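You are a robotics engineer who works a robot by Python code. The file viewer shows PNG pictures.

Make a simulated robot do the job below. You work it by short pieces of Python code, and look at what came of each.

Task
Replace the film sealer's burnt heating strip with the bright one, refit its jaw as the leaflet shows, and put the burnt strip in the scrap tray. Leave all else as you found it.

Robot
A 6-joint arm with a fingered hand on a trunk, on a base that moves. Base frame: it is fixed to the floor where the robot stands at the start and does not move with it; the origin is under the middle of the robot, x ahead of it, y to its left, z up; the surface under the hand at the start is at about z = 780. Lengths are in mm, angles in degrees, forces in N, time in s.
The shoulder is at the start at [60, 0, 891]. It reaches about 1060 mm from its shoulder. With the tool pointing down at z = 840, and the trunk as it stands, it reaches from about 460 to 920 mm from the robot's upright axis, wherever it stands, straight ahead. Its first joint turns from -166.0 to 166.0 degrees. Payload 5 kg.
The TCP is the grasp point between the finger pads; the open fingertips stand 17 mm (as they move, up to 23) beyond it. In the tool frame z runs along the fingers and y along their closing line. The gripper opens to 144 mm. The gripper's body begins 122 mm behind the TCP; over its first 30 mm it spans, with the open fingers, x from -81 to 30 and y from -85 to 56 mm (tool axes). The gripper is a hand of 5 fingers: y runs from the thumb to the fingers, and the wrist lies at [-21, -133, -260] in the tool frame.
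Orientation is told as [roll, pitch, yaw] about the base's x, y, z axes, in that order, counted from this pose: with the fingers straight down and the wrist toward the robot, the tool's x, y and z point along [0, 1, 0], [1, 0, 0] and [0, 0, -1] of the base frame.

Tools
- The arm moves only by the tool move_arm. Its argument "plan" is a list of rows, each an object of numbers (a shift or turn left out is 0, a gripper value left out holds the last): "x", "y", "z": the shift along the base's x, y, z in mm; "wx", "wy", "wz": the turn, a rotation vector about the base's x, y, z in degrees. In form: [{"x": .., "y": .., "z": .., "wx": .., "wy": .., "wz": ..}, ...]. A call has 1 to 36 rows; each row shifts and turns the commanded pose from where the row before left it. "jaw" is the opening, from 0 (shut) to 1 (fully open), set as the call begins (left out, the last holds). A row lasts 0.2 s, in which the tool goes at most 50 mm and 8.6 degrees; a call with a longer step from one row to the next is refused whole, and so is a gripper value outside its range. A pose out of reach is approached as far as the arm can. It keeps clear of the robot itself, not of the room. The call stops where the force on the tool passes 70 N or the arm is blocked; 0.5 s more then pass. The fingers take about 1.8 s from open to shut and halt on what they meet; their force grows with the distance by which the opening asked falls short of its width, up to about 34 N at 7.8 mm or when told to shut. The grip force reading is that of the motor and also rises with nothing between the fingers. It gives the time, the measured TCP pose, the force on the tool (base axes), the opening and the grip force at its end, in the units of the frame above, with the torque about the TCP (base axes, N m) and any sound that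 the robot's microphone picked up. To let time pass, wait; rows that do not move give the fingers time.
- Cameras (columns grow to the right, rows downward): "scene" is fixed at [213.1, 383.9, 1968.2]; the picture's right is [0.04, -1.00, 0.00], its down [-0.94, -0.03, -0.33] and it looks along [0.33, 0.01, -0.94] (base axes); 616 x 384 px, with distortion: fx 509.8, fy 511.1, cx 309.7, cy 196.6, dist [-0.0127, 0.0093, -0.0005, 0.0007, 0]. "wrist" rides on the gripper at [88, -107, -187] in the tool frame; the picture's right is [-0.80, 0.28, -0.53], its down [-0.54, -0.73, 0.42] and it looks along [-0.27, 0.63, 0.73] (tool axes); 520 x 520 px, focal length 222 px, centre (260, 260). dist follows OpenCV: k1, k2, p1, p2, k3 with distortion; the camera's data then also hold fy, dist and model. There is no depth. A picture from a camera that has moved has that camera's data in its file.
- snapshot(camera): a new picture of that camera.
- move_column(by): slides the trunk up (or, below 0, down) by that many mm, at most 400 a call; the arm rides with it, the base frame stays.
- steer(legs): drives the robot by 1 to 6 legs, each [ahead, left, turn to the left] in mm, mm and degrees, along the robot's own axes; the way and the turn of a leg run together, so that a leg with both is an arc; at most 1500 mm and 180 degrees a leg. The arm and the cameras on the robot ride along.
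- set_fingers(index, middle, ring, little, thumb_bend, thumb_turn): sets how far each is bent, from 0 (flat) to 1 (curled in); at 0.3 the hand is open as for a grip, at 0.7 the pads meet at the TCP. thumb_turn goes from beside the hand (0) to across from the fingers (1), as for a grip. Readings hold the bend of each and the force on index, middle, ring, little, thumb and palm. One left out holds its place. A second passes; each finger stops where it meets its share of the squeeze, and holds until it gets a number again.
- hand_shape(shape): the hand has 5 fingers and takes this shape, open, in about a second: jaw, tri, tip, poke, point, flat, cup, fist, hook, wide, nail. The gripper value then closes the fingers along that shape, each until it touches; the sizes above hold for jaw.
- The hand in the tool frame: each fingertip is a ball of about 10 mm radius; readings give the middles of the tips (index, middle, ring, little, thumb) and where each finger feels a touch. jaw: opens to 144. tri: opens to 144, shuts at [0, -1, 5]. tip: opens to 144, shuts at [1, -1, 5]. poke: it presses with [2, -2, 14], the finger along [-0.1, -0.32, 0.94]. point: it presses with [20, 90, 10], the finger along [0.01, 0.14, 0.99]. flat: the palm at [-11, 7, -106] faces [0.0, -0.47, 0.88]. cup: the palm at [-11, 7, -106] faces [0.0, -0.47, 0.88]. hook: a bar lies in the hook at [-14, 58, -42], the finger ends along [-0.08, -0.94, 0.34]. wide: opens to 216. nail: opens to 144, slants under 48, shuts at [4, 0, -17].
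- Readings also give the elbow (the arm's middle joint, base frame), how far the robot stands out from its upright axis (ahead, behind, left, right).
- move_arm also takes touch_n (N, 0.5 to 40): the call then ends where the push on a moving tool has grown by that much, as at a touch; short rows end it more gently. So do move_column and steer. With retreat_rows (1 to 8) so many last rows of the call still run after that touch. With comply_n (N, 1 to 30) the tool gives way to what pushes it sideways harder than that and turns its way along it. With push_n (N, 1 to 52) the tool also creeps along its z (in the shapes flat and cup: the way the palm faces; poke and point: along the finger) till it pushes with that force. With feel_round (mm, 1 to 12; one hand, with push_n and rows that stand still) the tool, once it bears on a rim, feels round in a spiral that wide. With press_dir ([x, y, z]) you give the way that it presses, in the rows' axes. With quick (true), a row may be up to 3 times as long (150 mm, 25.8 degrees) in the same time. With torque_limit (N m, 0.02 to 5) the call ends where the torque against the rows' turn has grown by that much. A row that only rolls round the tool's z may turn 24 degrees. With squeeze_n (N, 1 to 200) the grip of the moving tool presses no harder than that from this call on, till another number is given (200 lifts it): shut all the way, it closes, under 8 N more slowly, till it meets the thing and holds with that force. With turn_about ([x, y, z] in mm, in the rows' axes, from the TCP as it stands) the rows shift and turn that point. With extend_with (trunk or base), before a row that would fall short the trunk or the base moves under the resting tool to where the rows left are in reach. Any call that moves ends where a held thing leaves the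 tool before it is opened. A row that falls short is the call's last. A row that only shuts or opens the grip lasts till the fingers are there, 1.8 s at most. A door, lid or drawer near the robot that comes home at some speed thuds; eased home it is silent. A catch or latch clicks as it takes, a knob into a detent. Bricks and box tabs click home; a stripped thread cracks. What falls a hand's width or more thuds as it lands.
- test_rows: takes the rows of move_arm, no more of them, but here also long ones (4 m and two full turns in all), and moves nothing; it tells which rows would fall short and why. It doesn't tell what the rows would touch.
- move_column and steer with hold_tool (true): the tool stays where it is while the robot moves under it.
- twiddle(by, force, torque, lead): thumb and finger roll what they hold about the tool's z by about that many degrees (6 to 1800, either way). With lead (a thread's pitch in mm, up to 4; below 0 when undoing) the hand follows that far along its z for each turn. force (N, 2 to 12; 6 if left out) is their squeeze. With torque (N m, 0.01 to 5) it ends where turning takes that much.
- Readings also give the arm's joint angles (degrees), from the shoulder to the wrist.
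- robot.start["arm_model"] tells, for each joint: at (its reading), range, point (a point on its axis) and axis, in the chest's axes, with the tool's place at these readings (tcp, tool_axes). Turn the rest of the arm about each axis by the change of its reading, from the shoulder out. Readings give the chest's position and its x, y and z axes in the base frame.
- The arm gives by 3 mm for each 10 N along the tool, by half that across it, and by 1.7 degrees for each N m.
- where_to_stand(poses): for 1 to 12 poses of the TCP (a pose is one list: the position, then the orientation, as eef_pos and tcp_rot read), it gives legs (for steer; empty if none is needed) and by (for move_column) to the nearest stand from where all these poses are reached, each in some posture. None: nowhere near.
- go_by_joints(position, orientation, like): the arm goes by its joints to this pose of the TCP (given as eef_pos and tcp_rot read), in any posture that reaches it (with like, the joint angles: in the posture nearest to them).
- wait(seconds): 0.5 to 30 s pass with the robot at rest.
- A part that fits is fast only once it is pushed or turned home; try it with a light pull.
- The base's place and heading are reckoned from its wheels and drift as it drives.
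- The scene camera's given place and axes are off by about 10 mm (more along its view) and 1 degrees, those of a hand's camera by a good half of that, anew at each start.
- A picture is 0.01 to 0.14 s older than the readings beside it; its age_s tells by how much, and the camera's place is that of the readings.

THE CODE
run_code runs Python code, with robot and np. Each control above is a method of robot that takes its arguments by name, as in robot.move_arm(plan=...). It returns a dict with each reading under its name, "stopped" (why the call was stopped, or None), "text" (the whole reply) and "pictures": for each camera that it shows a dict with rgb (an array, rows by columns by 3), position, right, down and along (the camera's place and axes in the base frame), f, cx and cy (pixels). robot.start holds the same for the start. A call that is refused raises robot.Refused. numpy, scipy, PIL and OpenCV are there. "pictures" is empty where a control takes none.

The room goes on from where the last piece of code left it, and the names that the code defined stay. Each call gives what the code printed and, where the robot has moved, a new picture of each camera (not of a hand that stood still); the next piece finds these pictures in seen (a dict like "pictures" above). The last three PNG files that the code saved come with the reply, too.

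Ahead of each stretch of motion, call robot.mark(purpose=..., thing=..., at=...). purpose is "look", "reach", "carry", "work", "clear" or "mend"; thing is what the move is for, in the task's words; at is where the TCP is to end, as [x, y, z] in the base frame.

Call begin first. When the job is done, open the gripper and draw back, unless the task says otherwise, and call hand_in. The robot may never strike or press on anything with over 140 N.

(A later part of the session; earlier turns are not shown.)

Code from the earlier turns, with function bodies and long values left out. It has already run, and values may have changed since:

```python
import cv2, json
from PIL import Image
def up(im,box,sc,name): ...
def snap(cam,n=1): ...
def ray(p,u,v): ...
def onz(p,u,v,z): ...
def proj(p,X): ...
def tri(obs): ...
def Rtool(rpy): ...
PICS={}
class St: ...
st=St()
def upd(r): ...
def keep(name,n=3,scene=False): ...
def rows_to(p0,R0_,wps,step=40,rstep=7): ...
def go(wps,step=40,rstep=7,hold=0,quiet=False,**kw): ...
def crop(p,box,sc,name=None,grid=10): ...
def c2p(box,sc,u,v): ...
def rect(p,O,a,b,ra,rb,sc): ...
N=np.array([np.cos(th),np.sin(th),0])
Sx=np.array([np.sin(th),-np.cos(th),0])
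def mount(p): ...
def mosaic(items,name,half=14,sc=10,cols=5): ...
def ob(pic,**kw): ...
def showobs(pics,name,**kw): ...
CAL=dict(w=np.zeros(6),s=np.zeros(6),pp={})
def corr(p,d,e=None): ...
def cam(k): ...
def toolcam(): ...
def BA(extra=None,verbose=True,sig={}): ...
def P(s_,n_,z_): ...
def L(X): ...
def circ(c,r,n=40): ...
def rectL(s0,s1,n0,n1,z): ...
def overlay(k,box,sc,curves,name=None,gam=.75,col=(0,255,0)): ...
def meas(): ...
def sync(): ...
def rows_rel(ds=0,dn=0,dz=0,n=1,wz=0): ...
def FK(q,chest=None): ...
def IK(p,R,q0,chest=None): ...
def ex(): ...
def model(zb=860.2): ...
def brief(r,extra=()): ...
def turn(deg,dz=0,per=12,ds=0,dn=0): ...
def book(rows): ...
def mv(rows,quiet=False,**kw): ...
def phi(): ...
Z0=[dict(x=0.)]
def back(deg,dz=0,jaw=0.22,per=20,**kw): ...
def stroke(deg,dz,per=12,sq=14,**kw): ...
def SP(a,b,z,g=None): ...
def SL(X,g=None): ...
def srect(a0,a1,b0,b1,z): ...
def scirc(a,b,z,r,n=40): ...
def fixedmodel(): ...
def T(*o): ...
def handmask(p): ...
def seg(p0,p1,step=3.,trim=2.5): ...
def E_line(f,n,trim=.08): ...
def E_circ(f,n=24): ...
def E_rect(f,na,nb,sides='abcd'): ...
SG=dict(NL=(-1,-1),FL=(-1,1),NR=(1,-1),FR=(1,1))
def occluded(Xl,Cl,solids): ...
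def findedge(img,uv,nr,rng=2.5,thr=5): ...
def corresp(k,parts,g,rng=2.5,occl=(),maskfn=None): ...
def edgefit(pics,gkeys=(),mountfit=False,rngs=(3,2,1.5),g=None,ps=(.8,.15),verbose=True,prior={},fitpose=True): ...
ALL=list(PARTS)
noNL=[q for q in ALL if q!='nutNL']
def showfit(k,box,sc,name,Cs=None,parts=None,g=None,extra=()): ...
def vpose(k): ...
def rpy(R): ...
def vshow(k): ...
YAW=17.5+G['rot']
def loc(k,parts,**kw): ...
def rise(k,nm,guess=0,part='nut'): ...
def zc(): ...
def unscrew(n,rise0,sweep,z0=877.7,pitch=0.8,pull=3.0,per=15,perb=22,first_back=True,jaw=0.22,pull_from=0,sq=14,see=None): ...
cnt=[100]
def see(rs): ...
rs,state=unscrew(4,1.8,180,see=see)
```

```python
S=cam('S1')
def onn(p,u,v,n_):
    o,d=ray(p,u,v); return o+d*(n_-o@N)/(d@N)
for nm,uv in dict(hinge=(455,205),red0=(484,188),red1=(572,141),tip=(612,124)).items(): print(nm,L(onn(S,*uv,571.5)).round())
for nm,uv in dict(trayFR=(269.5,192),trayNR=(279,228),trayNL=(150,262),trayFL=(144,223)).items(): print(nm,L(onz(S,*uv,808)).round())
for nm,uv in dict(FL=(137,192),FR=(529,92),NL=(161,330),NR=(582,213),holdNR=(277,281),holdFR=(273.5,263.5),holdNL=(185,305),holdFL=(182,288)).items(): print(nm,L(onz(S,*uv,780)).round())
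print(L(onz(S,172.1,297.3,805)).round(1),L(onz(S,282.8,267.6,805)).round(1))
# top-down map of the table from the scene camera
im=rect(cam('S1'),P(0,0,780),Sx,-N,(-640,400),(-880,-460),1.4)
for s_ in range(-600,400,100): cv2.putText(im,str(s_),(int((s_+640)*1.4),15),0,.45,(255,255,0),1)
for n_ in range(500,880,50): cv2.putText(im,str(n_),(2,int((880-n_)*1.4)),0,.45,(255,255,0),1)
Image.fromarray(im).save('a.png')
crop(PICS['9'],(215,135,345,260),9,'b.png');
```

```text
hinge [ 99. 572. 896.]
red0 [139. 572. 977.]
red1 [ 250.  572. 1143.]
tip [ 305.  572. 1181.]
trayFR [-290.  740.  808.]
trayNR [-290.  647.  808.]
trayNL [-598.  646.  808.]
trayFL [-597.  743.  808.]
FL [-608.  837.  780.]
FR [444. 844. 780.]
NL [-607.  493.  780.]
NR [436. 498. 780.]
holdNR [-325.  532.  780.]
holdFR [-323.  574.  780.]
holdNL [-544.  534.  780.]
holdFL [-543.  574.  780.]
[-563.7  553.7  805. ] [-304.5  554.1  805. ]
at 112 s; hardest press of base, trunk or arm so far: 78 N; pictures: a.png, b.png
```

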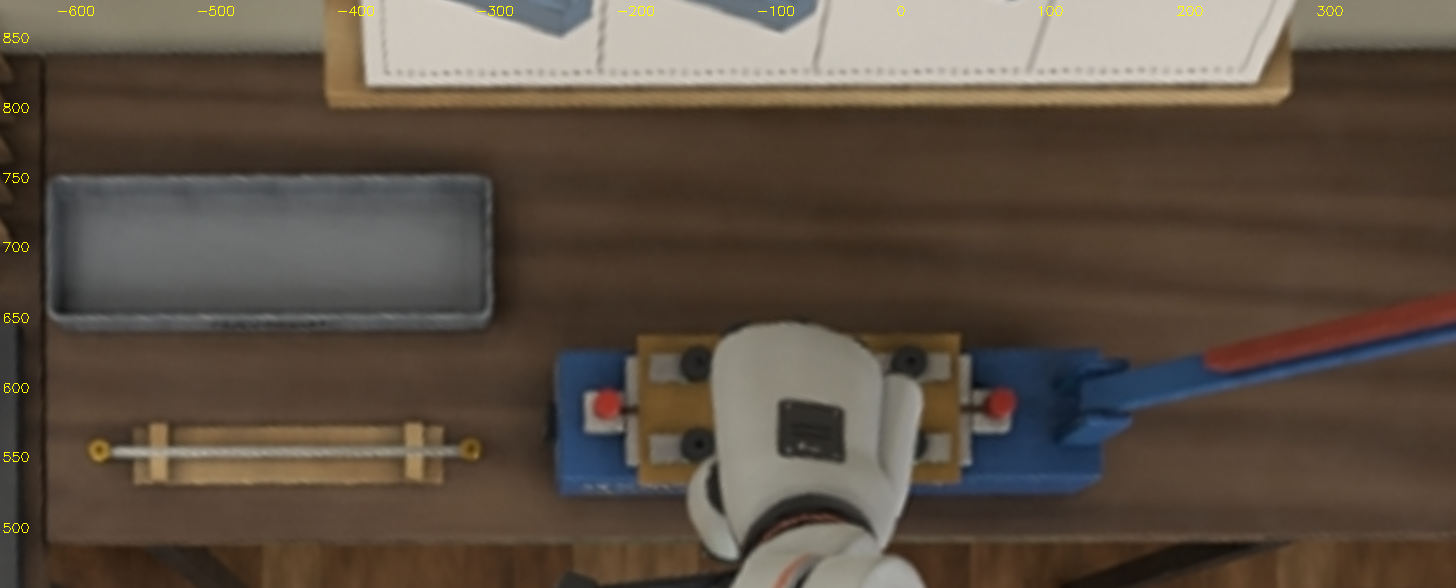

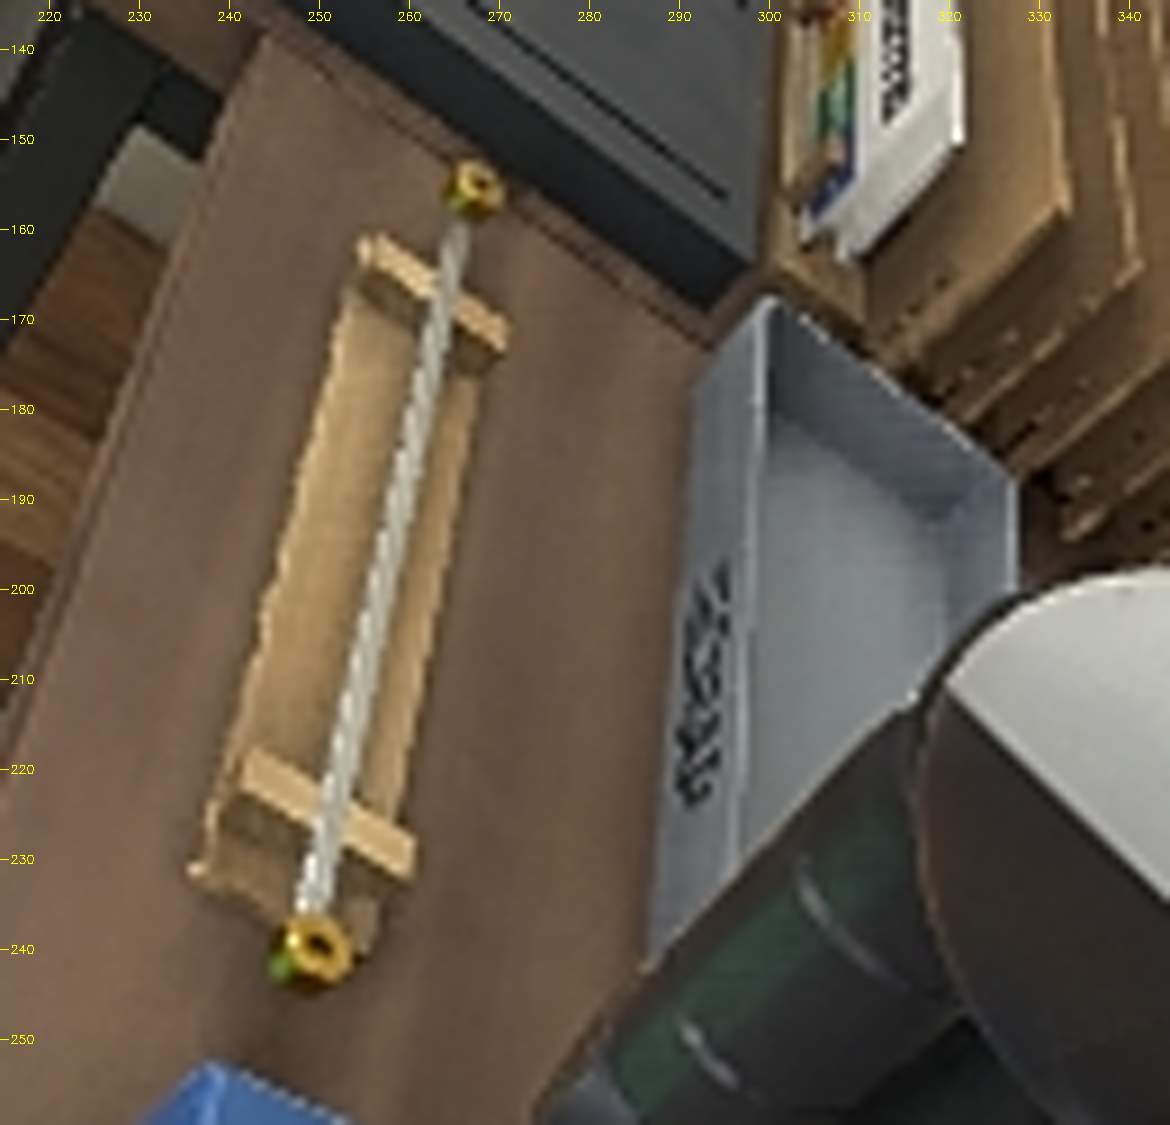

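```python
def handspheres(half=20):
    S_=[(0,half,5,10),(0,half+18,-25,11),(3,half+26,-55,12),(5,35,-105,18),(0,-half,4,12.5),(3,-half-20,-22,14),(5,-half-25,-55,22),(5,-45,-110,30),(-21,-91,-204,45),(-21,-133,-260,48),(88,-107,-187,22),(-25,-45,-160,45),(-50,-30,-150,34)]
    for x in(-15,-40,-66): S_+=[(x,45,-52,13),(x,15,-33,12),(x,35,-105,18)]
    return np.array(S_,float)
BOX=dict(shelf=(-290,88,645,845,1163,1600),brack=(-290,88,735,845,1135,1170),wall=(-2000,2000,840,900,0,3000),base=(-246,124,527,616,780,840.5),jaw=(-200,31,521,622,840,856),posts=(86,114,545,598,840,908),
         trayN=(-600,-288,644,649,780,812),trayF=(-600,-288,740,746,780,812),trayR=(-293,-288,644,746,780,812),left=(-1100,-625,430,845,700,830),rack=(-1100,-620,660,845,780,960))
def clear(p,R,half=20,skip=()):
    S_=handspheres(half);X=p+S_[:,:3]@R.T;Q=np.c_[X@Sx,X@N,X[:,2]];out={}
    for k,b in BOX.items():
        if k in skip: continue
        lo=np.array(b[::2]);hi=np.array(b[1::2]);out[k]=(np.linalg.norm(np.maximum(np.maximum(lo-Q,Q-hi),0),axis=1)-S_[:,3]).min()
    a=np.array([99,571.5,893.]);b=np.array([320,571.5,1205.]);t=np.clip((Q-a)@(b-a)/((b-a)@(b-a)),0,1)
    out['lever']=(np.linalg.norm(Q-a-t[:,None]*(b-a),axis=1)-S_[:,3]-22).min()
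    return out
from scipy.interpolate import PchipInterpolator
def pose(s_,n_,z_,ph): return P(s_,n_,z_),Rtool([0,0,YAW+ph])
def cur():
    l=L(meas()); return np.r_[l,(st.r['tcp_rot'][2]-YAW+180)%360-180]
def path(wps,start=None,step=36,rstep=8.2,half=20,show=True,ease=True):
    W=np.array([cur() if start is None else start]+[list(w) for w in wps],float)
    d=np.maximum(np.linalg.norm(np.diff(W[:,:3],axis=0),axis=1)/step,np.abs(np.diff(W[:,3]))/rstep);u=np.r_[0,np.cumsum(np.maximum(d,1e-3))]
    f=PchipInterpolator(u,W);uu=np.linspace(0,u[-1],600);Q=f(uu)
    c=np.r_[0,np.cumsum(np.maximum(np.linalg.norm(np.diff(Q[:,:3],axis=0),axis=1)/step,np.abs(np.diff(Q[:,3]))/rstep))]
    w=np.ones(max(1,int(np.ceil(c[-1]+(0.9 if ease and c[-1]>1.5 else 0)))))
    if ease and len(w)>2: w[0]=.6;w[-1]=.5
    cc=np.r_[0,np.cumsum(w)]/w.sum()*c[-1];Q=f(np.interp(cc,c,uu))
    D=np.diff(Q,axis=0);rows=[]
    for q in D:
        v=P(*q[:3]);rows.append(dict(x=float(v[0]),y=float(v[1]),z=float(v[2]),wz=float(q[3])))
    if show:
        m={}
        for q in f(np.linspace(0,u[-1],60)):
            for k,v in clear(*pose(*q),half).items(): m[k]=min(m.get(k,1e9),v)
        print(len(rows),'rows; clearance',{k:round(v) for k,v in m.items() if v<40})
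    return rows
print(clear(np.array([464.3,311.5,876.2]),Rtool([0,0,-111.5])))
PARK=dict(NL=(40,698),FL=(40,752),NR=(110,698),FR=(110,752))
robot.mark(purpose='carry',thing='near left jaw nut',at=P(*PARK['NL'],797).round().tolist())
r=mv(rows_rel(0,0,4,2)+rows_rel(0,0,14,3),touch_n=2.5)
keep('16',2);loc('16',noNL)
crop(PICS['16'],(205,270,295,360),11,'a.png')
rows=path([(-110,560,912,45),(-20,640,905,-10),(35,692,860,-28),(40,698,806,-30)])
```

```text
{'shelf': np.float64(1.0991292557345034), 'brack': np.float64(73.38464543226036), 'wall': np.float64(145.79323677147113), 'base': np.float64(19.200000000000045), 'jaw': np.float64(3.7000000000000455), 'posts': np.float64(198.09087743684734), 'trayN': np.float64(141.24833135746343), 'trayF': np.float64(206.63758848129683), 'trayR': np.float64(141.24833135746343), 'left': np.float64(412.9826708625708), 'rack': np.float64(344.2825038964669), 'lever': np.float64(196.53027933811416)}
t 113.7 L [-154.6  543.6  900. ] rot [0.3, 0.1, 97.6] F [-0.4  1.  -0.2] M [-0.02 -0.02  0.01] open 16.1 ff 12.8 12.8 tips [0.9, 17.1, 5.5] [1.1, -18.6, 4.4]
   + touch [[1.0, 9.6, 5.9], None, None, None, [0.8, -11.5, 3.5]]
16 vision [-70.79 -27.04 900.45] [ 2.500e-01 -6.000e-02  7.981e+01] read [-70.2 -27.4 900. ] [ 0.3  0.1 79.9]
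16 rows; clearance {'base': 28, 'jaw': 18, 'posts': 37}
at 114 s; hardest press of base, trunk or arm so far: 78 N; pictures: scene, wrist, a.png
```

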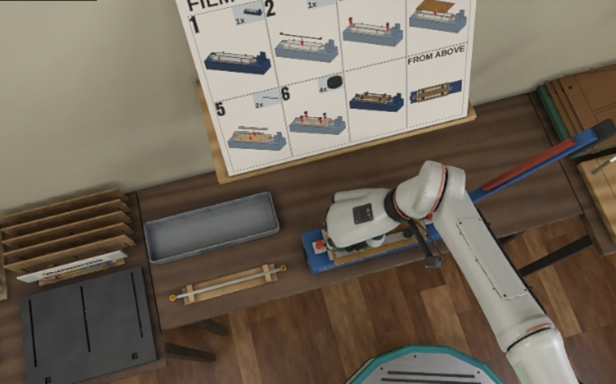

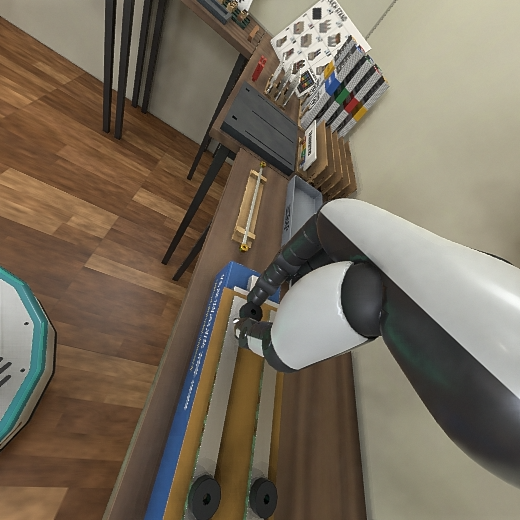

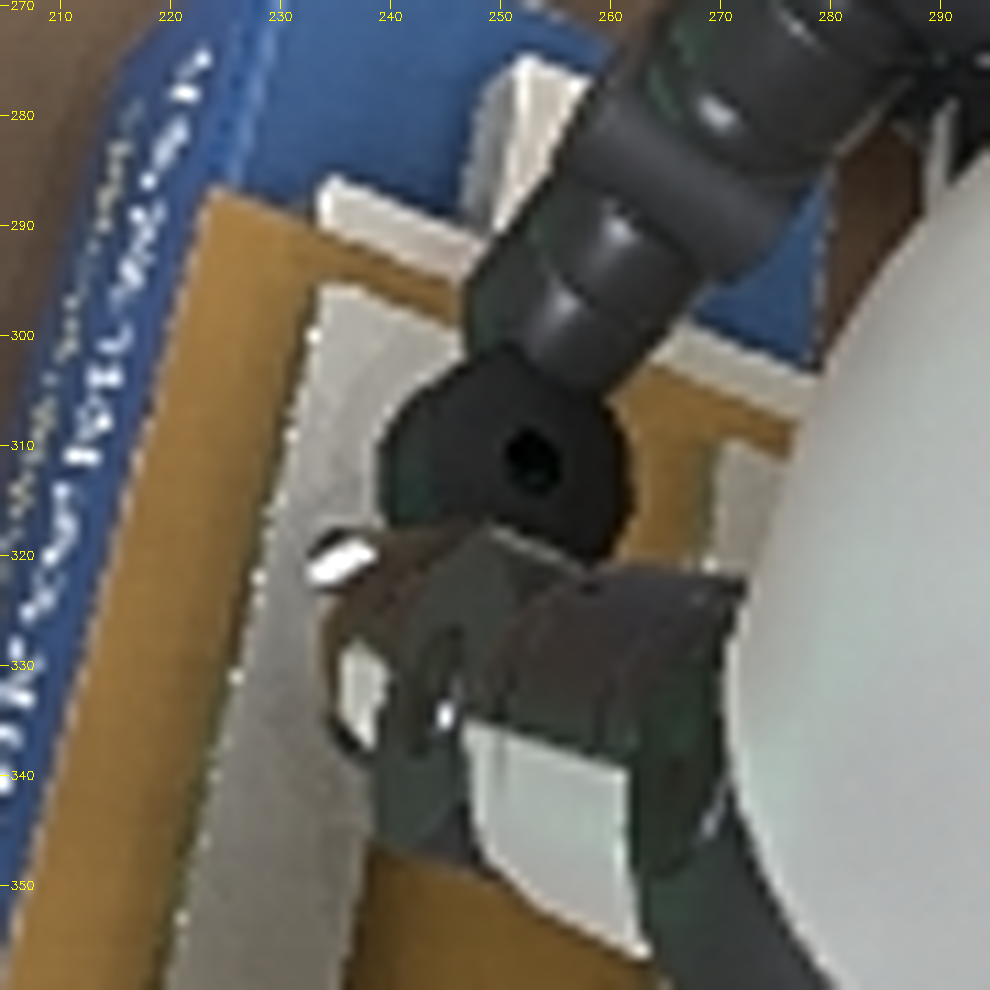

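```python
r=mv(rows)
keep('17',2)
r=mv(rows_rel(0,0,-5,1)+rows_rel(0,0,-9,4),touch_n=1.5)
keep('18',2)
crop(PICS['18'],(205,270,295,360),11,'a.png');
```

```text
t 117.5 L [ 40.8 697.6 803.7] rot [-0.1, 0.1, -12.3] F [-0.3 -0.2 -0.2] M [ 0.02  0.   -0.01] open 16.1 ff 12.8 12.8 tips [0.9, 17.1, 5.5] [1.1, -18.6, 4.4]
   + touch [[0.7, 10.2, 6.9], None, None, None, [1.0, -11.1, 3.7]]
t 118.8 L [ 41.  697.4 797.9] rot [-0.1, 0.0, -12.3] F [-0.   0.9  1.2] M [ 0.03 -0.02  0.  ] open 16.2 ff 14.0 13.2 tips [0.9, 17.1, 5.5] [1.1, -18.6, 4.4]
   STOP stopped in row 4: the force on the tool changed by as much as was asked; the commanded pose now lies on the row's line, as far along as the tool got
   + touch [[1.1, 10.5, 5.7], None, None, None, [0.4, -11.5, 4.7]]
at 119 s; hardest press of base, trunk or arm so far: 78 N; pictures: scene, wrist, a.png
```

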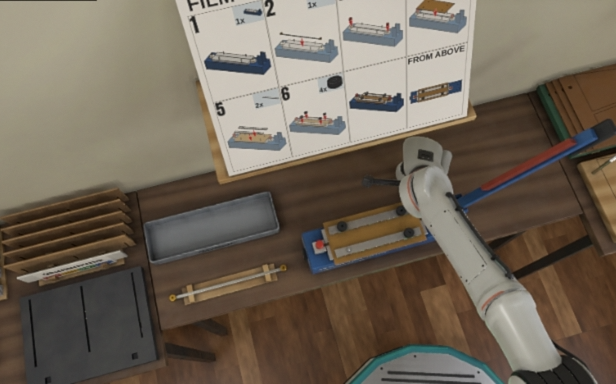

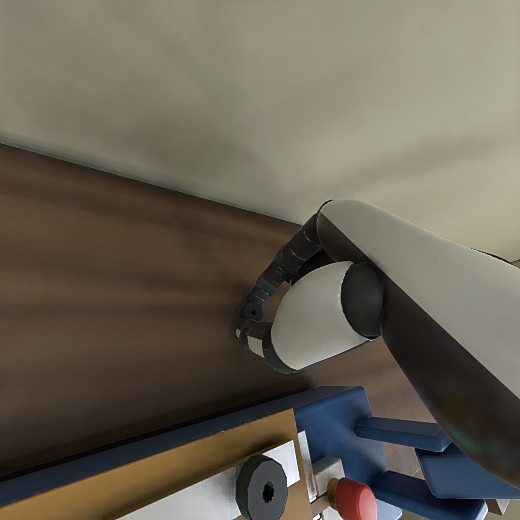

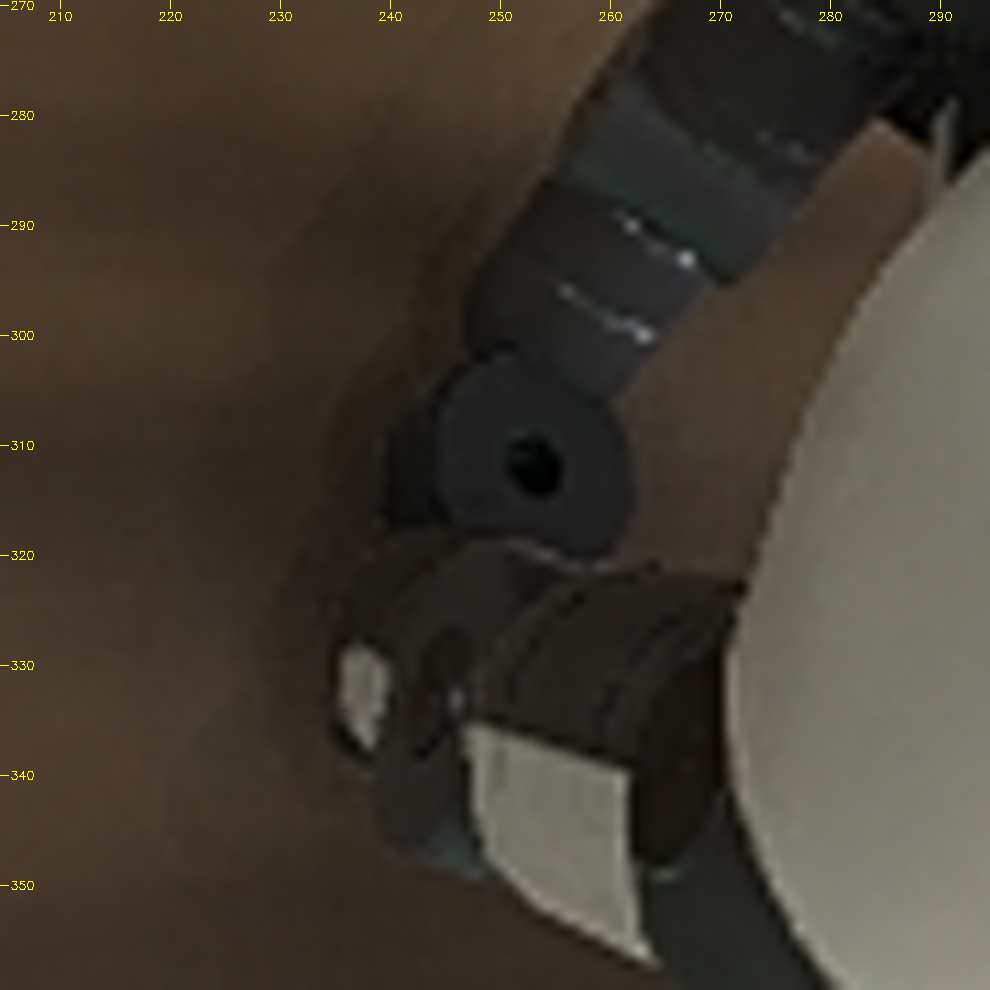

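```python
def sn(a,b): return L(SP(a,b,0))[:2]
NUT={k:sn(sa*70,sb*27) for k,(sa,sb) in SG.items()}; CAP=dict(L=sn(-130,0),R=sn(130,0)); print(NUT,CAP)
for k,rg in dict(FR=(-90,75),FL=(-90,75),NR=(-110,95)).items():
    m={}
    for ph in np.linspace(*rg,40):
        for q,v in clear(*pose(*NUT[k],880,ph),26).items(): m[q]=min(m.get(q,1e9),v)
    print(k,{q:round(v) for q,v in m.items() if v<50})
robot.mark(purpose='clear',thing='near left jaw nut',at=P(40,698,830).round().tolist())
r=mv(Z0,jaw=0.23)
keep('19',2)
robot.mark(purpose='reach',thing='far right jaw nut',at=P(*NUT['FR'],878).round().tolist())
c=cur()
rows=path([(c[0],c[1],825,-30),(25,665,885,-45),(-5,612,905,-75),(*NUT['FR'],893,-90)],half=27)
r=mv(rows)
ON=[q for q in ALL if q!='nutNL']
keep('20',2,True);loc('20',ON)
crop(PICS['19'],(205,270,295,360),8,'a.png');
```

```text
{'NL': array([-154.40016039,  544.03494809]), 'FL': array([-154.63464721,  598.03443898]), 'NR': array([-14.40148032, 544.64287688]), 'FR': array([-14.63596713, 598.64236776])} {'L': array([-214.51683812,  570.77415263]), 'R': array([ 45.48071059, 571.90316323])}
FR {'shelf': 23, 'base': 23, 'jaw': 8, 'posts': 19, 'lever': 18}
FL {'shelf': 17, 'base': 23, 'jaw': 8}
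NR {'shelf': 28, 'base': 23, 'jaw': 8, 'posts': 19, 'lever': 17}
t 120.3 L [ 41.  697.4 797.6] rot [-0.1, 0.1, -12.3] F [-0.1 -0.1  0.4] M [-0.02 -0.   -0.03] open 36.8 ff 0.1 0.1 tips [0.3, 27.7, 5.1] [-0.6, -28.1, 3.4]
10 rows; clearance {'shelf': 21, 'base': 19, 'jaw': 11, 'posts': 14, 'lever': 22}
t 122.8 L [-15.1 598.2 892.1] rot [0.1, -0.1, -72.4] F [0.9 0.  0.4] M [-0.   -0.01  0.  ] open 36.3 ff 0.1 0.0 tips [0.3, 26.7, 5.7] [-0.6, -28.1, 3.4]
20 vision [ 69.78  27.47 892.78] [ 1.200e-01  3.000e-02 -9.023e+01] read [ 69.5  26.6 892.1] [  0.1  -0.1 -90.1]
at 123 s; hardest press of base, trunk or arm so far: 78 N; pictures: scene, wrist, a.png
```

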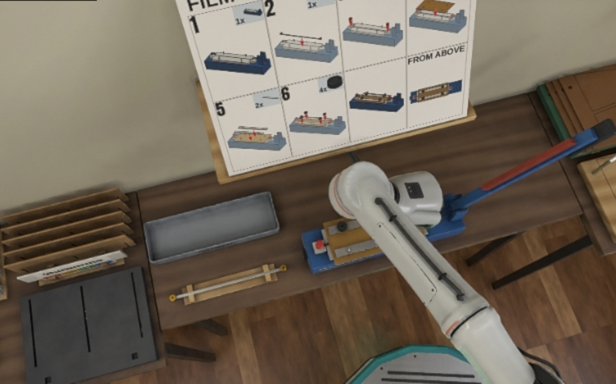

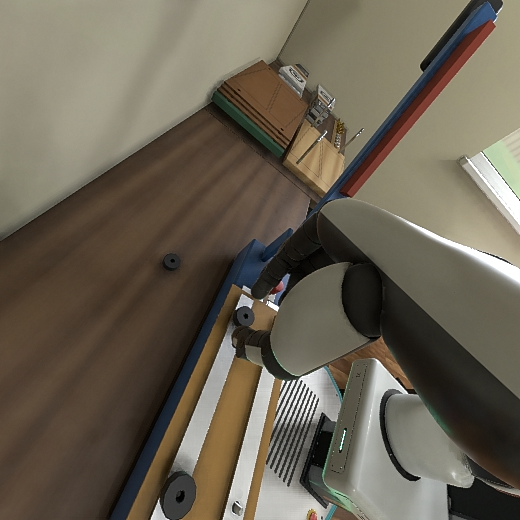

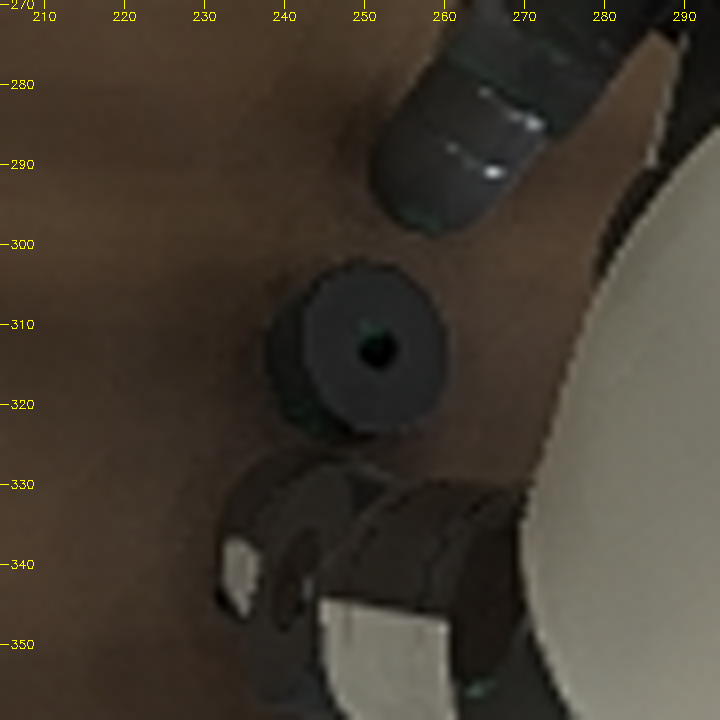

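```python
def look(parts,n=1,scene=False,quiet=False,k=None):
    cnt[0]+=1;k=k or str(cnt[0]);keep(k,n,scene);PICS[k]['shape']=st.r['shape'];CAL['pp'][k]=np.zeros(6)
    edgefit({k:parts},rngs=(4,2,1.5),verbose=False)
    if not quiet: vshow(k)
    st.k=k;return k
def vcur(k=None):
    p,R=vpose(k or st.k);return np.r_[L(p),(rpy(R)[2]-YAW+180)%360-180]
st.k='20'
robot.mark(purpose='work',thing='far right jaw nut',at=P(*NUT['FR'],880).round().tolist())
d=np.r_[NUT['FR'],877.9]-vcur()[:3]
r=mv(rows_rel(*d,2))
k=look(ON)
r=mv(Z0*2+turn(24,0,6)+turn(138,0.4,15),jaw=0,squeeze_n=25)
ONx=[q for q in ON if q!='nutFR']
k=look(ONx)
crop(PICS[k],(205,270,295,360),8,'a.png');
```

```text
t 123.6 L [-13.6 597.3 878.9] rot [-0.1, 0.0, -72.2] F [ 0.   0.1 -0.4] M [0.01 0.04 0.01] open 36.3 ff 0.0 0.1 tips [0.3, 26.7, 5.7] [-0.6, -28.1, 3.4]
105 vision [ 70.2   26.39 877.8 ] [-1.200e-01 -7.000e-02 -9.013e+01] read [ 71.   25.7 878.9] [ -0.1   0.  -89.9]
t 128.4 L [-14.6 597.1 878.5] rot [-0.4, 0.3, 89.8] F [0.8 3.1 2.8] M [ 0.04 -0.08 -0.02] open 18.5 ff 21.2 21.8 tips [0.4, 17.0, 4.5] [1.0, -18.5, 4.6]
   + touch [[2.3, 10.8, 5.8], None, None, None, [0.6, -10.3, 5.2]]
106 vision [ 70.35  27.42 878.76] [-0.23  0.28 71.95] read [ 70.   25.5 878.5] [-0.4  0.3 72.1]
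at 128 s; hardest press of base, trunk or arm so far: 78 N; pictures: scene, wrist, a.png
```

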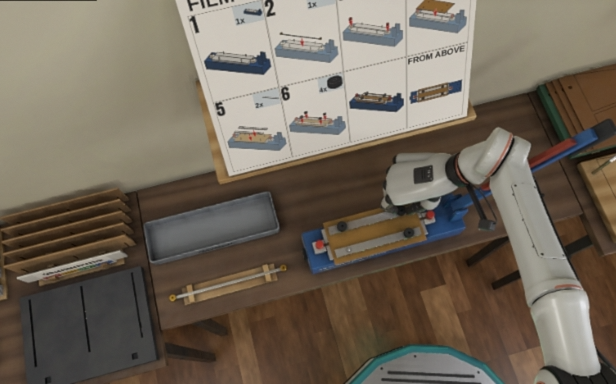

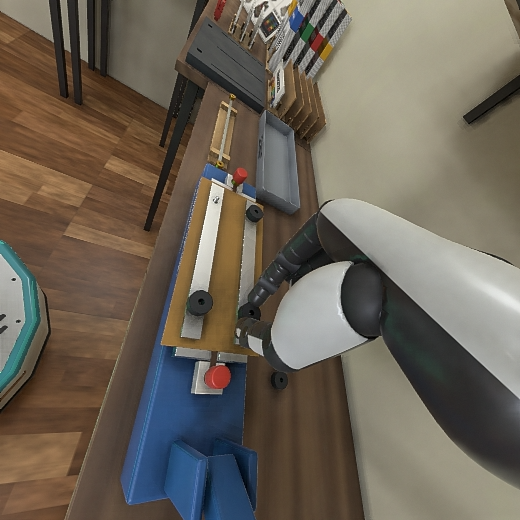

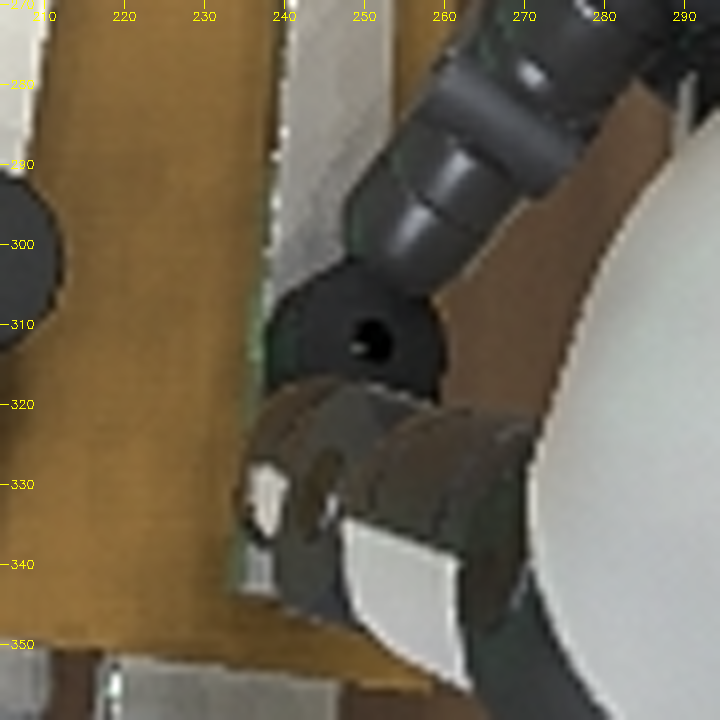

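```python
def strokes(nm,part,c,lo,hi,n,done,parts,z0=877.7,pitch=0.8,jaw=0.22,sq=14,first_back=True,dirn=1):
    for i in range(n):
        if i or first_back:
            r=mv(Z0+turn(lo-hi,0,23),jaw=jaw,quiet=True)
            if r['stopped']: return done,False
        k=look(parts,quiet=True);rs=rise(k,nm,done/360*pitch,part)
        v=vcur();e=np.r_[c,z0+done/360*pitch]-v[:3];e=np.where(np.abs(e)>0.6,e*.8,0)
        pre=rows_rel(*e) if e.any() else []
        r=mv(pre+Z0+turn(hi-v[3],pitch*(hi-lo)/360,16),jaw=0,squeeze_n=sq,quiet=True);done+=hi-v[3]
        print(i,'t',r['t'],'seen rise',rs,'exp',round((done-hi+lo)/360*pitch,2),'corr',e.round(1),'done',round(done),'F',L(r['wrist_force']).round(1),'Mz',r['moment'][2],'open',r['opening'],[(q,r[q]) for q in r if 'sound' in q or 'heard' in q])
        if r['stopped'] or r['opening']<10: return done,False
    return done,True
done,ok=strokes('FR','nut',NUT['FR'],-90,73,9,162,ONx)
if ok:
    robot.mark(purpose='carry',thing='far right jaw nut',at=P(*PARK['FR'],798).round().tolist())
    r=mv(rows_rel(0,0,4,2)+rows_rel(0,0,12,3),touch_n=2.5)
k=look(ONx);crop(PICS[k],(205,270,295,360),8,'a.png');
```

```text
0 t 136.6 seen rise 0.47 exp 0.36 corr [0.6 0.  0. ] done 326 F [-0.6 -0.2  0.5] Mz -0.09 open 22.4 []
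1 t 144.5 seen rise 1.02 exp 0.73 corr [0. 0. 0.] done 489 F [ 3.6 -0.3 -2.6] Mz 0.0 open 16.7 []
2 t 153.0 seen rise 1.15 exp 1.09 corr [0.  0.  0.7] done 652 F [-1.  -2.1  0.6] Mz -0.03 open 15.9 []
3 t 160.4 seen rise 1.34 exp 1.45 corr [0. 0. 0.] done 815 F [-1.   1.4 -0.4] Mz -0.03 open 14.7 []
4 t 167.8 seen rise 1.78 exp 1.81 corr [-0.7 -0.9  0. ] done 978 F [-0.5  4.8 -0.9] Mz -0.03 open 18.6 []
5 t 176.3 seen rise 2.15 exp 2.18 corr [0. 0. 0.] done 1142 F [1.5 2.4 0.3] Mz -0.05 open 19.3 []
6 t 183.5 seen rise 2.6 exp 2.54 corr [0.  0.9 0.9] done 1305 F [-0.1  1.5  0.2] Mz -0.02 open 18.4 []
7 t 191.5 seen rise 2.83 exp 2.9 corr [0.6 0.  0.7] done 1468 F [-0.9 -4.4 -0.3] Mz -0.03 open 16.4 []
8 t 200.5 seen rise 3.09 exp 3.26 corr [0. 0. 0.] done 1631 F [-0.7  1.3  1.2] Mz -0.03 open 17.6 []
t 201.9 L [-15.1 597.  896.8] rot [-0.1, -0.3, 90.7] F [-0.5  0.1  0. ] M [0.01 0.02 0.01] open 17.6 ff 12.8 12.9 tips [1.4, 17.1, 5.8] [0.6, -18.9, 3.7]
   + touch [[1.4, 10.4, 4.5], None, None, None, [1.0, -11.4, 4.1]]
116 vision [ 70.21  26.44 897.17] [ 3.000e-02 -2.300e-01  7.281e+01] read [ 69.5  25.3 896.8] [-0.1 -0.3 73. ]
at 202 s; hardest press of base, trunk or arm so far: 78 N; pictures: scene, wrist, a.png
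```

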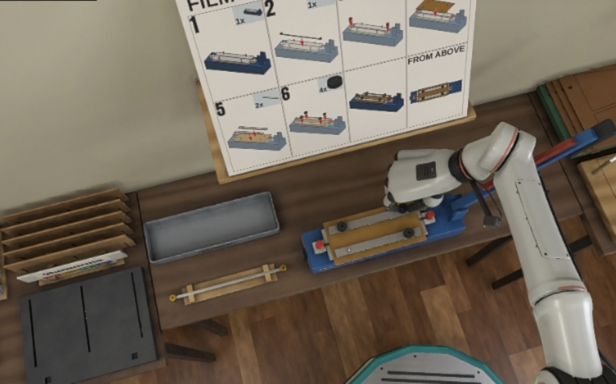

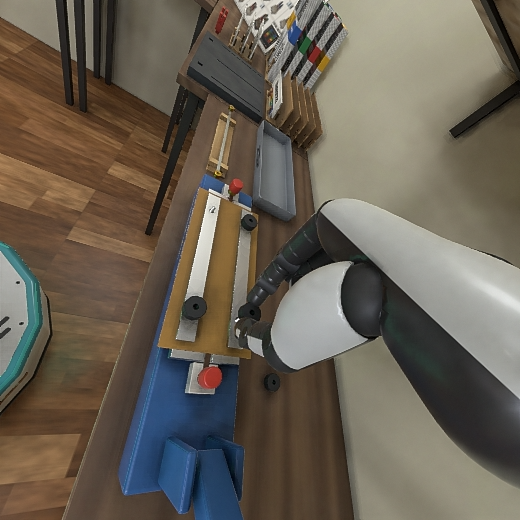

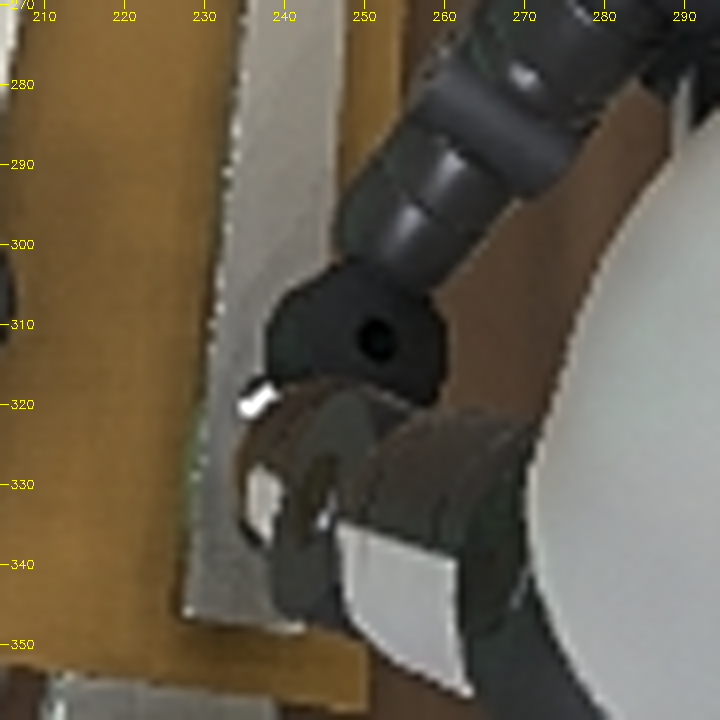

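```python
rows=path([(-8,606,900,35),(25,655,892,-10),(85,715,835,-30),(110,752,811,-30),(110,752,804,-30)])
```

```text
16 rows; clearance {'shelf': 25, 'wall': 35, 'base': 38, 'jaw': 22}
at 202 s; hardest press of base, trunk or arm so far: 78 N; pictures: none, as the robot has not moved
```

```python
def setdown(dz=9,tn=1.5):
    r=mv(rows_rel(0,0,-3,1)+rows_rel(0,0,-(dz-3),3),touch_n=tn); return r
r=mv(rows)
r=setdown(10)
assert r['stopped'] and 794<r['eef_pos'][2]<802
PUT={'NL':np.array([41,697.4,797.7,-30]),'FR':cur()}
robot.mark(purpose='clear',thing='far right jaw nut',at=P(110,752,820).round().tolist())
r=mv(Z0,jaw=0.23)
keep('relFR',2)
robot.mark(purpose='reach',thing='near right jaw nut',at=P(*NUT['NR'],878).round().tolist())
c=cur()
rows=path([(c[0],c[1],815,-30),(80,708,842,-33),(22,640,898,-55),(-8,570,904,-90),(*NUT['NR'],893,-108)],half=27)
crop(PICS['relFR'],(205,270,295,360),8,'a.png');
```

```text
t 205.6 L [112.1 754.1 803.3] rot [0.0, 0.4, -11.8] F [ 0.4 -0.2 -0.2] M [-0.   -0.01 -0.01] open 18.8 ff 12.3 12.3 tips [1.5, 17.2, 5.1] [0.6, -18.9, 3.7]
   + touch [[1.1, 10.2, 5.2], None, None, None, [1.5, -10.9, 4.0]]
t 206.9 L [111.7 751.8 798.1] rot [0.0, 0.3, -11.8] F [-0.4  0.1  0.5] M [ 0.04 -0.    0.02] open 18.8 ff 12.8 12.8 tips [1.5, 17.2, 5.1] [0.2, -20.3, 3.4]
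   STOP stopped in row 4: the force on the tool changed by as much as was asked; the commanded pose now lies on the row's line, as far along as the tool got
   + touch [[1.4, 9.7, 4.6], None, None, None, [2.1, -12.4, 4.3]]
t 208.4 L [111.6 751.7 797.9] rot [0.0, 0.3, -11.8] F [ 0.1 -0.2  0.2] M [-0.   -0.04  0.  ] open 35.9 ff 0.0 0.1 tips [0.5, 27.5, 5.1] [0.2, -27.7, 3.8]
13 rows; clearance {'shelf': 32, 'wall': 29, 'base': 35, 'jaw': 20, 'posts': 10, 'lever': 13}
at 208 s; hardest press of base, trunk or arm so far: 78 N; pictures: scene, wrist, a.png
```

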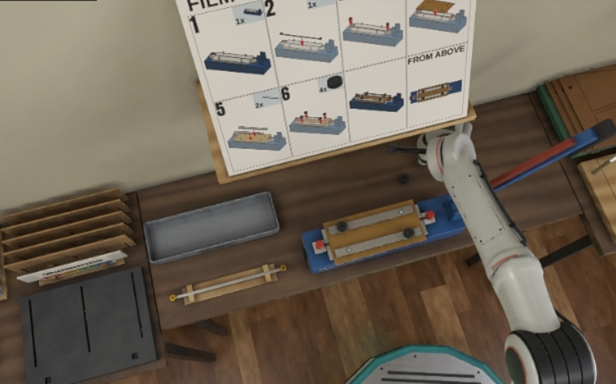

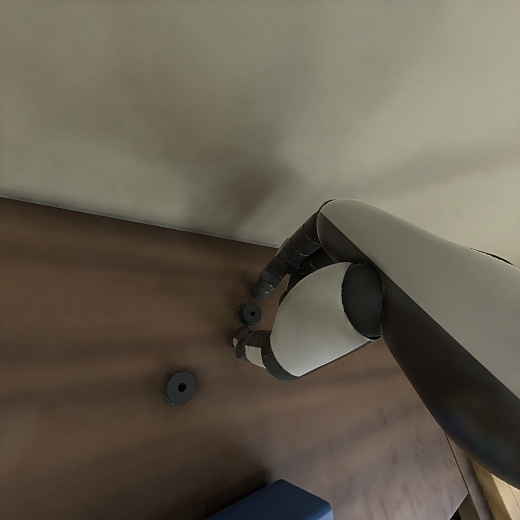

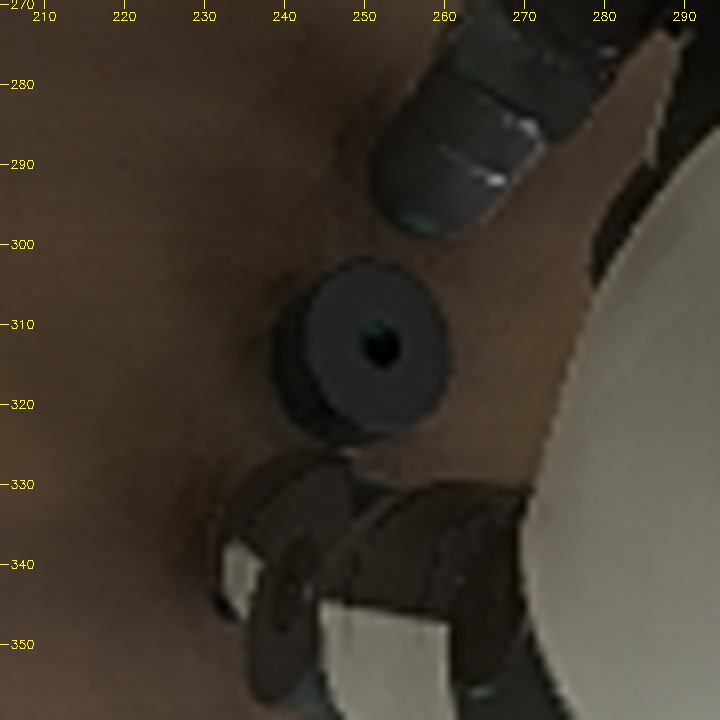

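```python
rows=path([(c[0]-1,c[1]-1,816,-30),(70,708,842,-33),(2,640,898,-50),(-16,572,904,-88),(*NUT['NR'],893,-108)],half=27)
r=mv(rows)
ON=[q for q in ALL if q not in('nutNL','nutFR')];ONx=[q for q in ON if q!='nutNR']
k=look(ON)
d=np.r_[NUT['NR'],877.9]-vcur()[:3]; assert np.abs(d[:2]).max()<4
r=mv(rows_rel(*d,2))
k=look(ON)
robot.mark(purpose='work',thing='near right jaw nut',at=P(*NUT['NR'],880).round().tolist())
r=mv(Z0*2+turn(24,0,6)+turn(178,0.4,15),jaw=0,squeeze_n=22)
k=look(ONx)
```

```text
14 rows; clearance {'shelf': 32, 'wall': 29, 'base': 34, 'jaw': 19, 'posts': 19, 'lever': 27}
t 211.7 L [-15.4 546.6 893.8] rot [0.3, -0.1, -90.5] F [0.2 0.6 0. ] M [-0.02  0.01 -0.03] open 36.0 ff 0.1 0.0 tips [0.5, 27.5, 5.1] [0.2, -27.7, 3.8]
117 vision [ 68.22 -25.07 893.91] [ 1.2000e-01 -1.0000e-01 -1.0833e+02] read [ 69.  -25.  893.8] [ 3.000e-01 -1.000e-01 -1.082e+02]
t 212.5 L [-13.5 545.4 877.3] rot [0.0, -0.1, -90.4] F [-0.2 -0.6  0. ] M [-0.01  0.03  0.02] open 36.0 ff 0.0 0.0 tips [0.5, 27.5, 5.1] [0.2, -27.7, 3.8]
118 vision [ 69.86 -26.39 878.44] [  -0.13   -0.2  -108.24] read [ 70.9 -26.2 877.3] [ 0.000e+00 -1.000e-01 -1.081e+02]
t 217.5 L [-13.2 544.6 878. ] rot [-0.5, 0.1, 111.8] F [-0.9 -1.3  2.6] M [-0.04  0.01 -0.04] open 17.7 ff 20.2 19.3 tips [3.1, 18.1, 6.2] [0.0, -17.5, 3.4]
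   + touch [[2.6, 10.1, 6.2], None, None, None, [-0.4, -10.0, 5.1]]
119 vision [ 71.13 -26.49 879.36] [-0.57  0.17 94.  ] read [ 71.2 -27.1 878. ] [-0.5  0.1 94.1]
at 217 s; hardest press of base, trunk or arm so far: 78 N; pictures: scene, wrist
```

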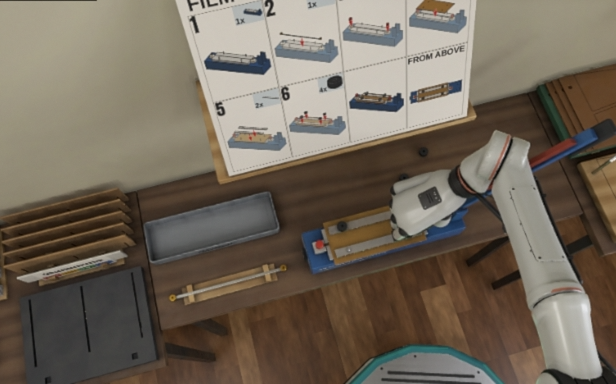

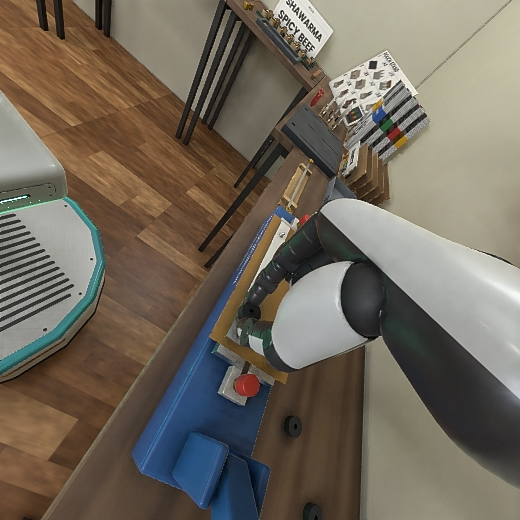

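```python
done,ok=strokes('NR','nut',NUT['NR'],-108,94,7,202,[q for q in ONx if q!='barN'])
if ok:
    robot.mark(purpose='carry',thing='near right jaw nut',at=P(*PARK['NR'],798).round().tolist())
    r=mv(rows_rel(0,0,4,2)+rows_rel(0,0,12,3),touch_n=2.5)
k=look([q for q in ONx if q!='barN']);crop(PICS[k],(205,270,295,360),8,'a.png');
rows=path([(-14,560,903,55),(5,625,900,5),(70,685,850,-28),(110,698,812,-30),(110,698,804,-30)])
```

```text
0 t 226.3 seen rise 0.92 exp 0.45 corr [0.  0.6 0. ] done 404 F [-1.4 -2.   0.7] Mz -0.04 open 16.7 []
1 t 235.4 seen rise 1.25 exp 0.9 corr [ 0.  -0.5  0.7] done 607 F [-1.1  0.5 -2.3] Mz 0.02 open 18.5 []
2 t 243.6 seen rise 1.83 exp 1.35 corr [0.  1.2 0. ] done 808 F [-1.2 -3.8  1.5] Mz 0.01 open 20.2 []
3 t 252.1 seen rise 2.1 exp 1.8 corr [ 0.  -0.8  0.8] done 1010 F [ 0.9 -4.2  2.5] Mz 0.03 open 17.4 []
4 t 261.2 seen rise 2.55 exp 2.25 corr [0.  0.  0.9] done 1212 F [-1.1 -3.  -0.2] Mz -0.04 open 19.1 []
5 t 270.2 seen rise 2.99 exp 2.69 corr [ 0.  -0.8  0. ] done 1414 F [-3.1  1.2  1.2] Mz 0.01 open 17.3 []
6 t 278.8 seen rise 3.33 exp 3.14 corr [0. 0. 0.] done 1616 F [-2.1  0.1 -0.2] Mz 0.01 open 17.7 []
t 280.2 L [-13.5 544.1 896.2] rot [0.0, -0.2, 111.5] F [-0.4 -0.2 -0.8] M [-0.02 -0.03  0.  ] open 17.7 ff 12.3 12.4 tips [1.1, 18.0, 5.5] [0.7, -19.1, 4.5]
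   + touch [[-0.5, 11.2, 5.8], None, None, None, [2.3, -11.1, 3.1]]
127 vision [ 70.96 -26.12 895.82] [ 5.000e-02 -1.200e-01  9.392e+01] read [ 70.9 -27.5 896.2] [ 0.  -0.2 93.8]
18 rows; clearance {'shelf': 29, 'base': 27, 'jaw': 15, 'posts': 29, 'lever': 15}
at 280 s; hardest press of base, trunk or arm so far: 78 N; pictures: scene, wrist, a.png
```

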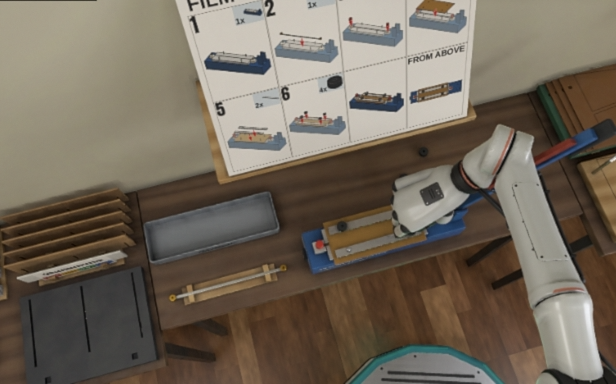

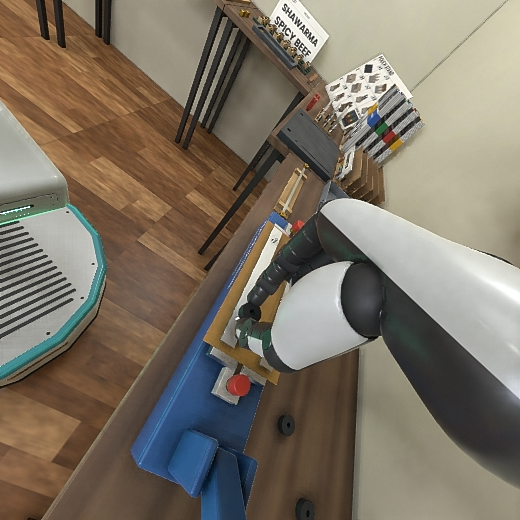

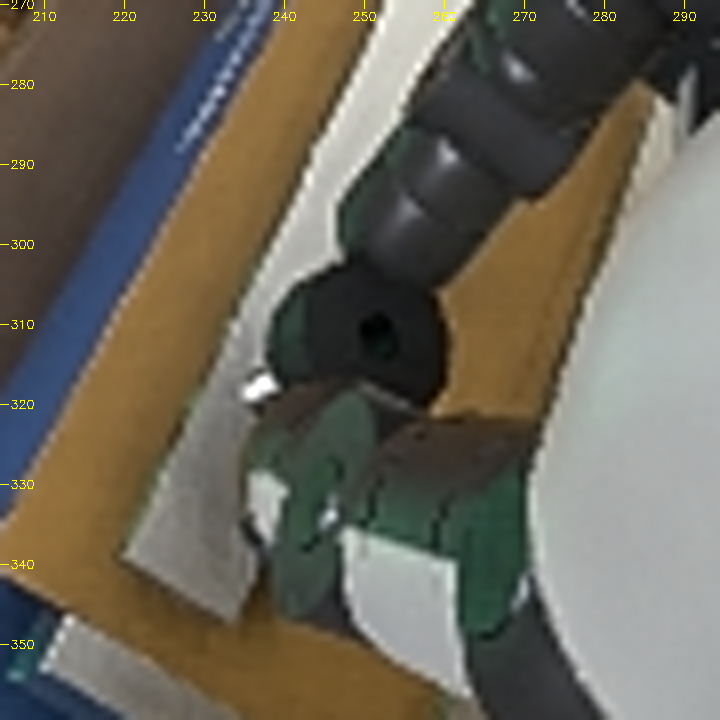

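```python
r=mv(rows)
r=setdown(10)
assert r['stopped'] and 794<r['eef_pos'][2]<802
PUT['NR']=cur()
robot.mark(purpose='clear',thing='near right jaw nut',at=P(110,698,820).round().tolist())
r=mv(Z0,jaw=0.23)
keep('relNR',2)
robot.mark(purpose='reach',thing='far left jaw nut',at=P(*NUT['FL'],878).round().tolist())
c=cur()
rows=path([(c[0]-1,c[1],818,-30),(55,685,860,-33),(-50,635,900,-55),(-140,602,901,-82),(*NUT['FL'],893,-89)],half=27)
r=mv(rows)
ON=[q for q in ALL if q not in('nutNL','nutFR','nutNR','barN')];ONx=[q for q in ON if q not in('nutFL','barF')]
k=look(ON)
d=np.r_[NUT['FL'],877.9]-vcur()[:3]; assert np.abs(d[:2]).max()<4
r=mv(rows_rel(*d,2))
k=look(ON,3)
crop(PICS[k],(200,150,330,360),6,'a.png');crop(PICS['relNR'],(130,220,330,400),5,'b.png');
```

```text
t 284.3 L [111.7 698.1 804.2] rot [0.3, 0.2, -11.8] F [-0.1  0.3 -0.2] M [0.   0.04 0.  ] open 17.1 ff 11.6 11.6 tips [0.8, 16.8, 6.0] [0.7, -19.1, 4.5]
   + touch [[1.2, 9.5, 5.0], None, None, None, [1.2, -12.3, 4.1]]
t 285.8 L [112.2 698.9 798.2] rot [0.2, 0.2, -11.8] F [-0.2  1.  -0.2] M [0. 0. 0.] open 17.2 ff 12.3 12.0 tips [0.5, 16.1, 5.2] [0.7, -19.1, 4.5]
   STOP stopped in row 4: the force on the tool changed by as much as was asked; the commanded pose now lies on the row's line, as far along as the tool got
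   + touch [[0.8, 8.7, 5.4], None, None, None, [0.5, -12.0, 4.3]]
t 287.3 L [112.  698.9 798.1] rot [0.3, 0.2, -11.8] F [-0.  -0.1  0.5] M [0.02 0.03 0.01] open 39.2 ff 0.4 0.0 tips [1.1, 30.8, 5.1] [-0.4, -27.6, 3.5]
   + touch [[4.1, 33.3, 18.1], None, None, None, None]
12 rows; clearance {'shelf': 24, 'base': 20, 'jaw': 20, 'posts': 25, 'lever': 14}
t 290.4 L [-156.9  597.8  892.3] rot [0.3, -0.1, -71.5] F [-0.9  0.1  0.6] M [0.01 0.02 0.01] open 34.5 ff 0.0 0.0 tips [0.7, 27.4, 6.0] [-0.4, -27.6, 3.5]
128 vision [-72.95  27.03 892.6 ] [  0.16  -0.09 -89.2 ] read [-72.3  26.7 892.3] [  0.3  -0.1 -89.2]
t 291.2 L [-153.5  597.4  878.5] rot [0.1, 0.0, -71.3] F [-0.3  0.3  1.5] M [ 0.03  0.   -0.01] open 34.5 ff 0.1 0.0 tips [0.7, 27.4, 6.0] [-0.4, -27.6, 3.5]
129 vision [-70.02  26.75 876.97] [ 1.500e-01 -5.000e-02 -8.906e+01] read [-68.8  26.4 878.5] [  0.1   0.  -89. ]
at 291 s; hardest press of base, trunk or arm so far: 78 N; pictures: scene, wrist, a.png, b.png
```

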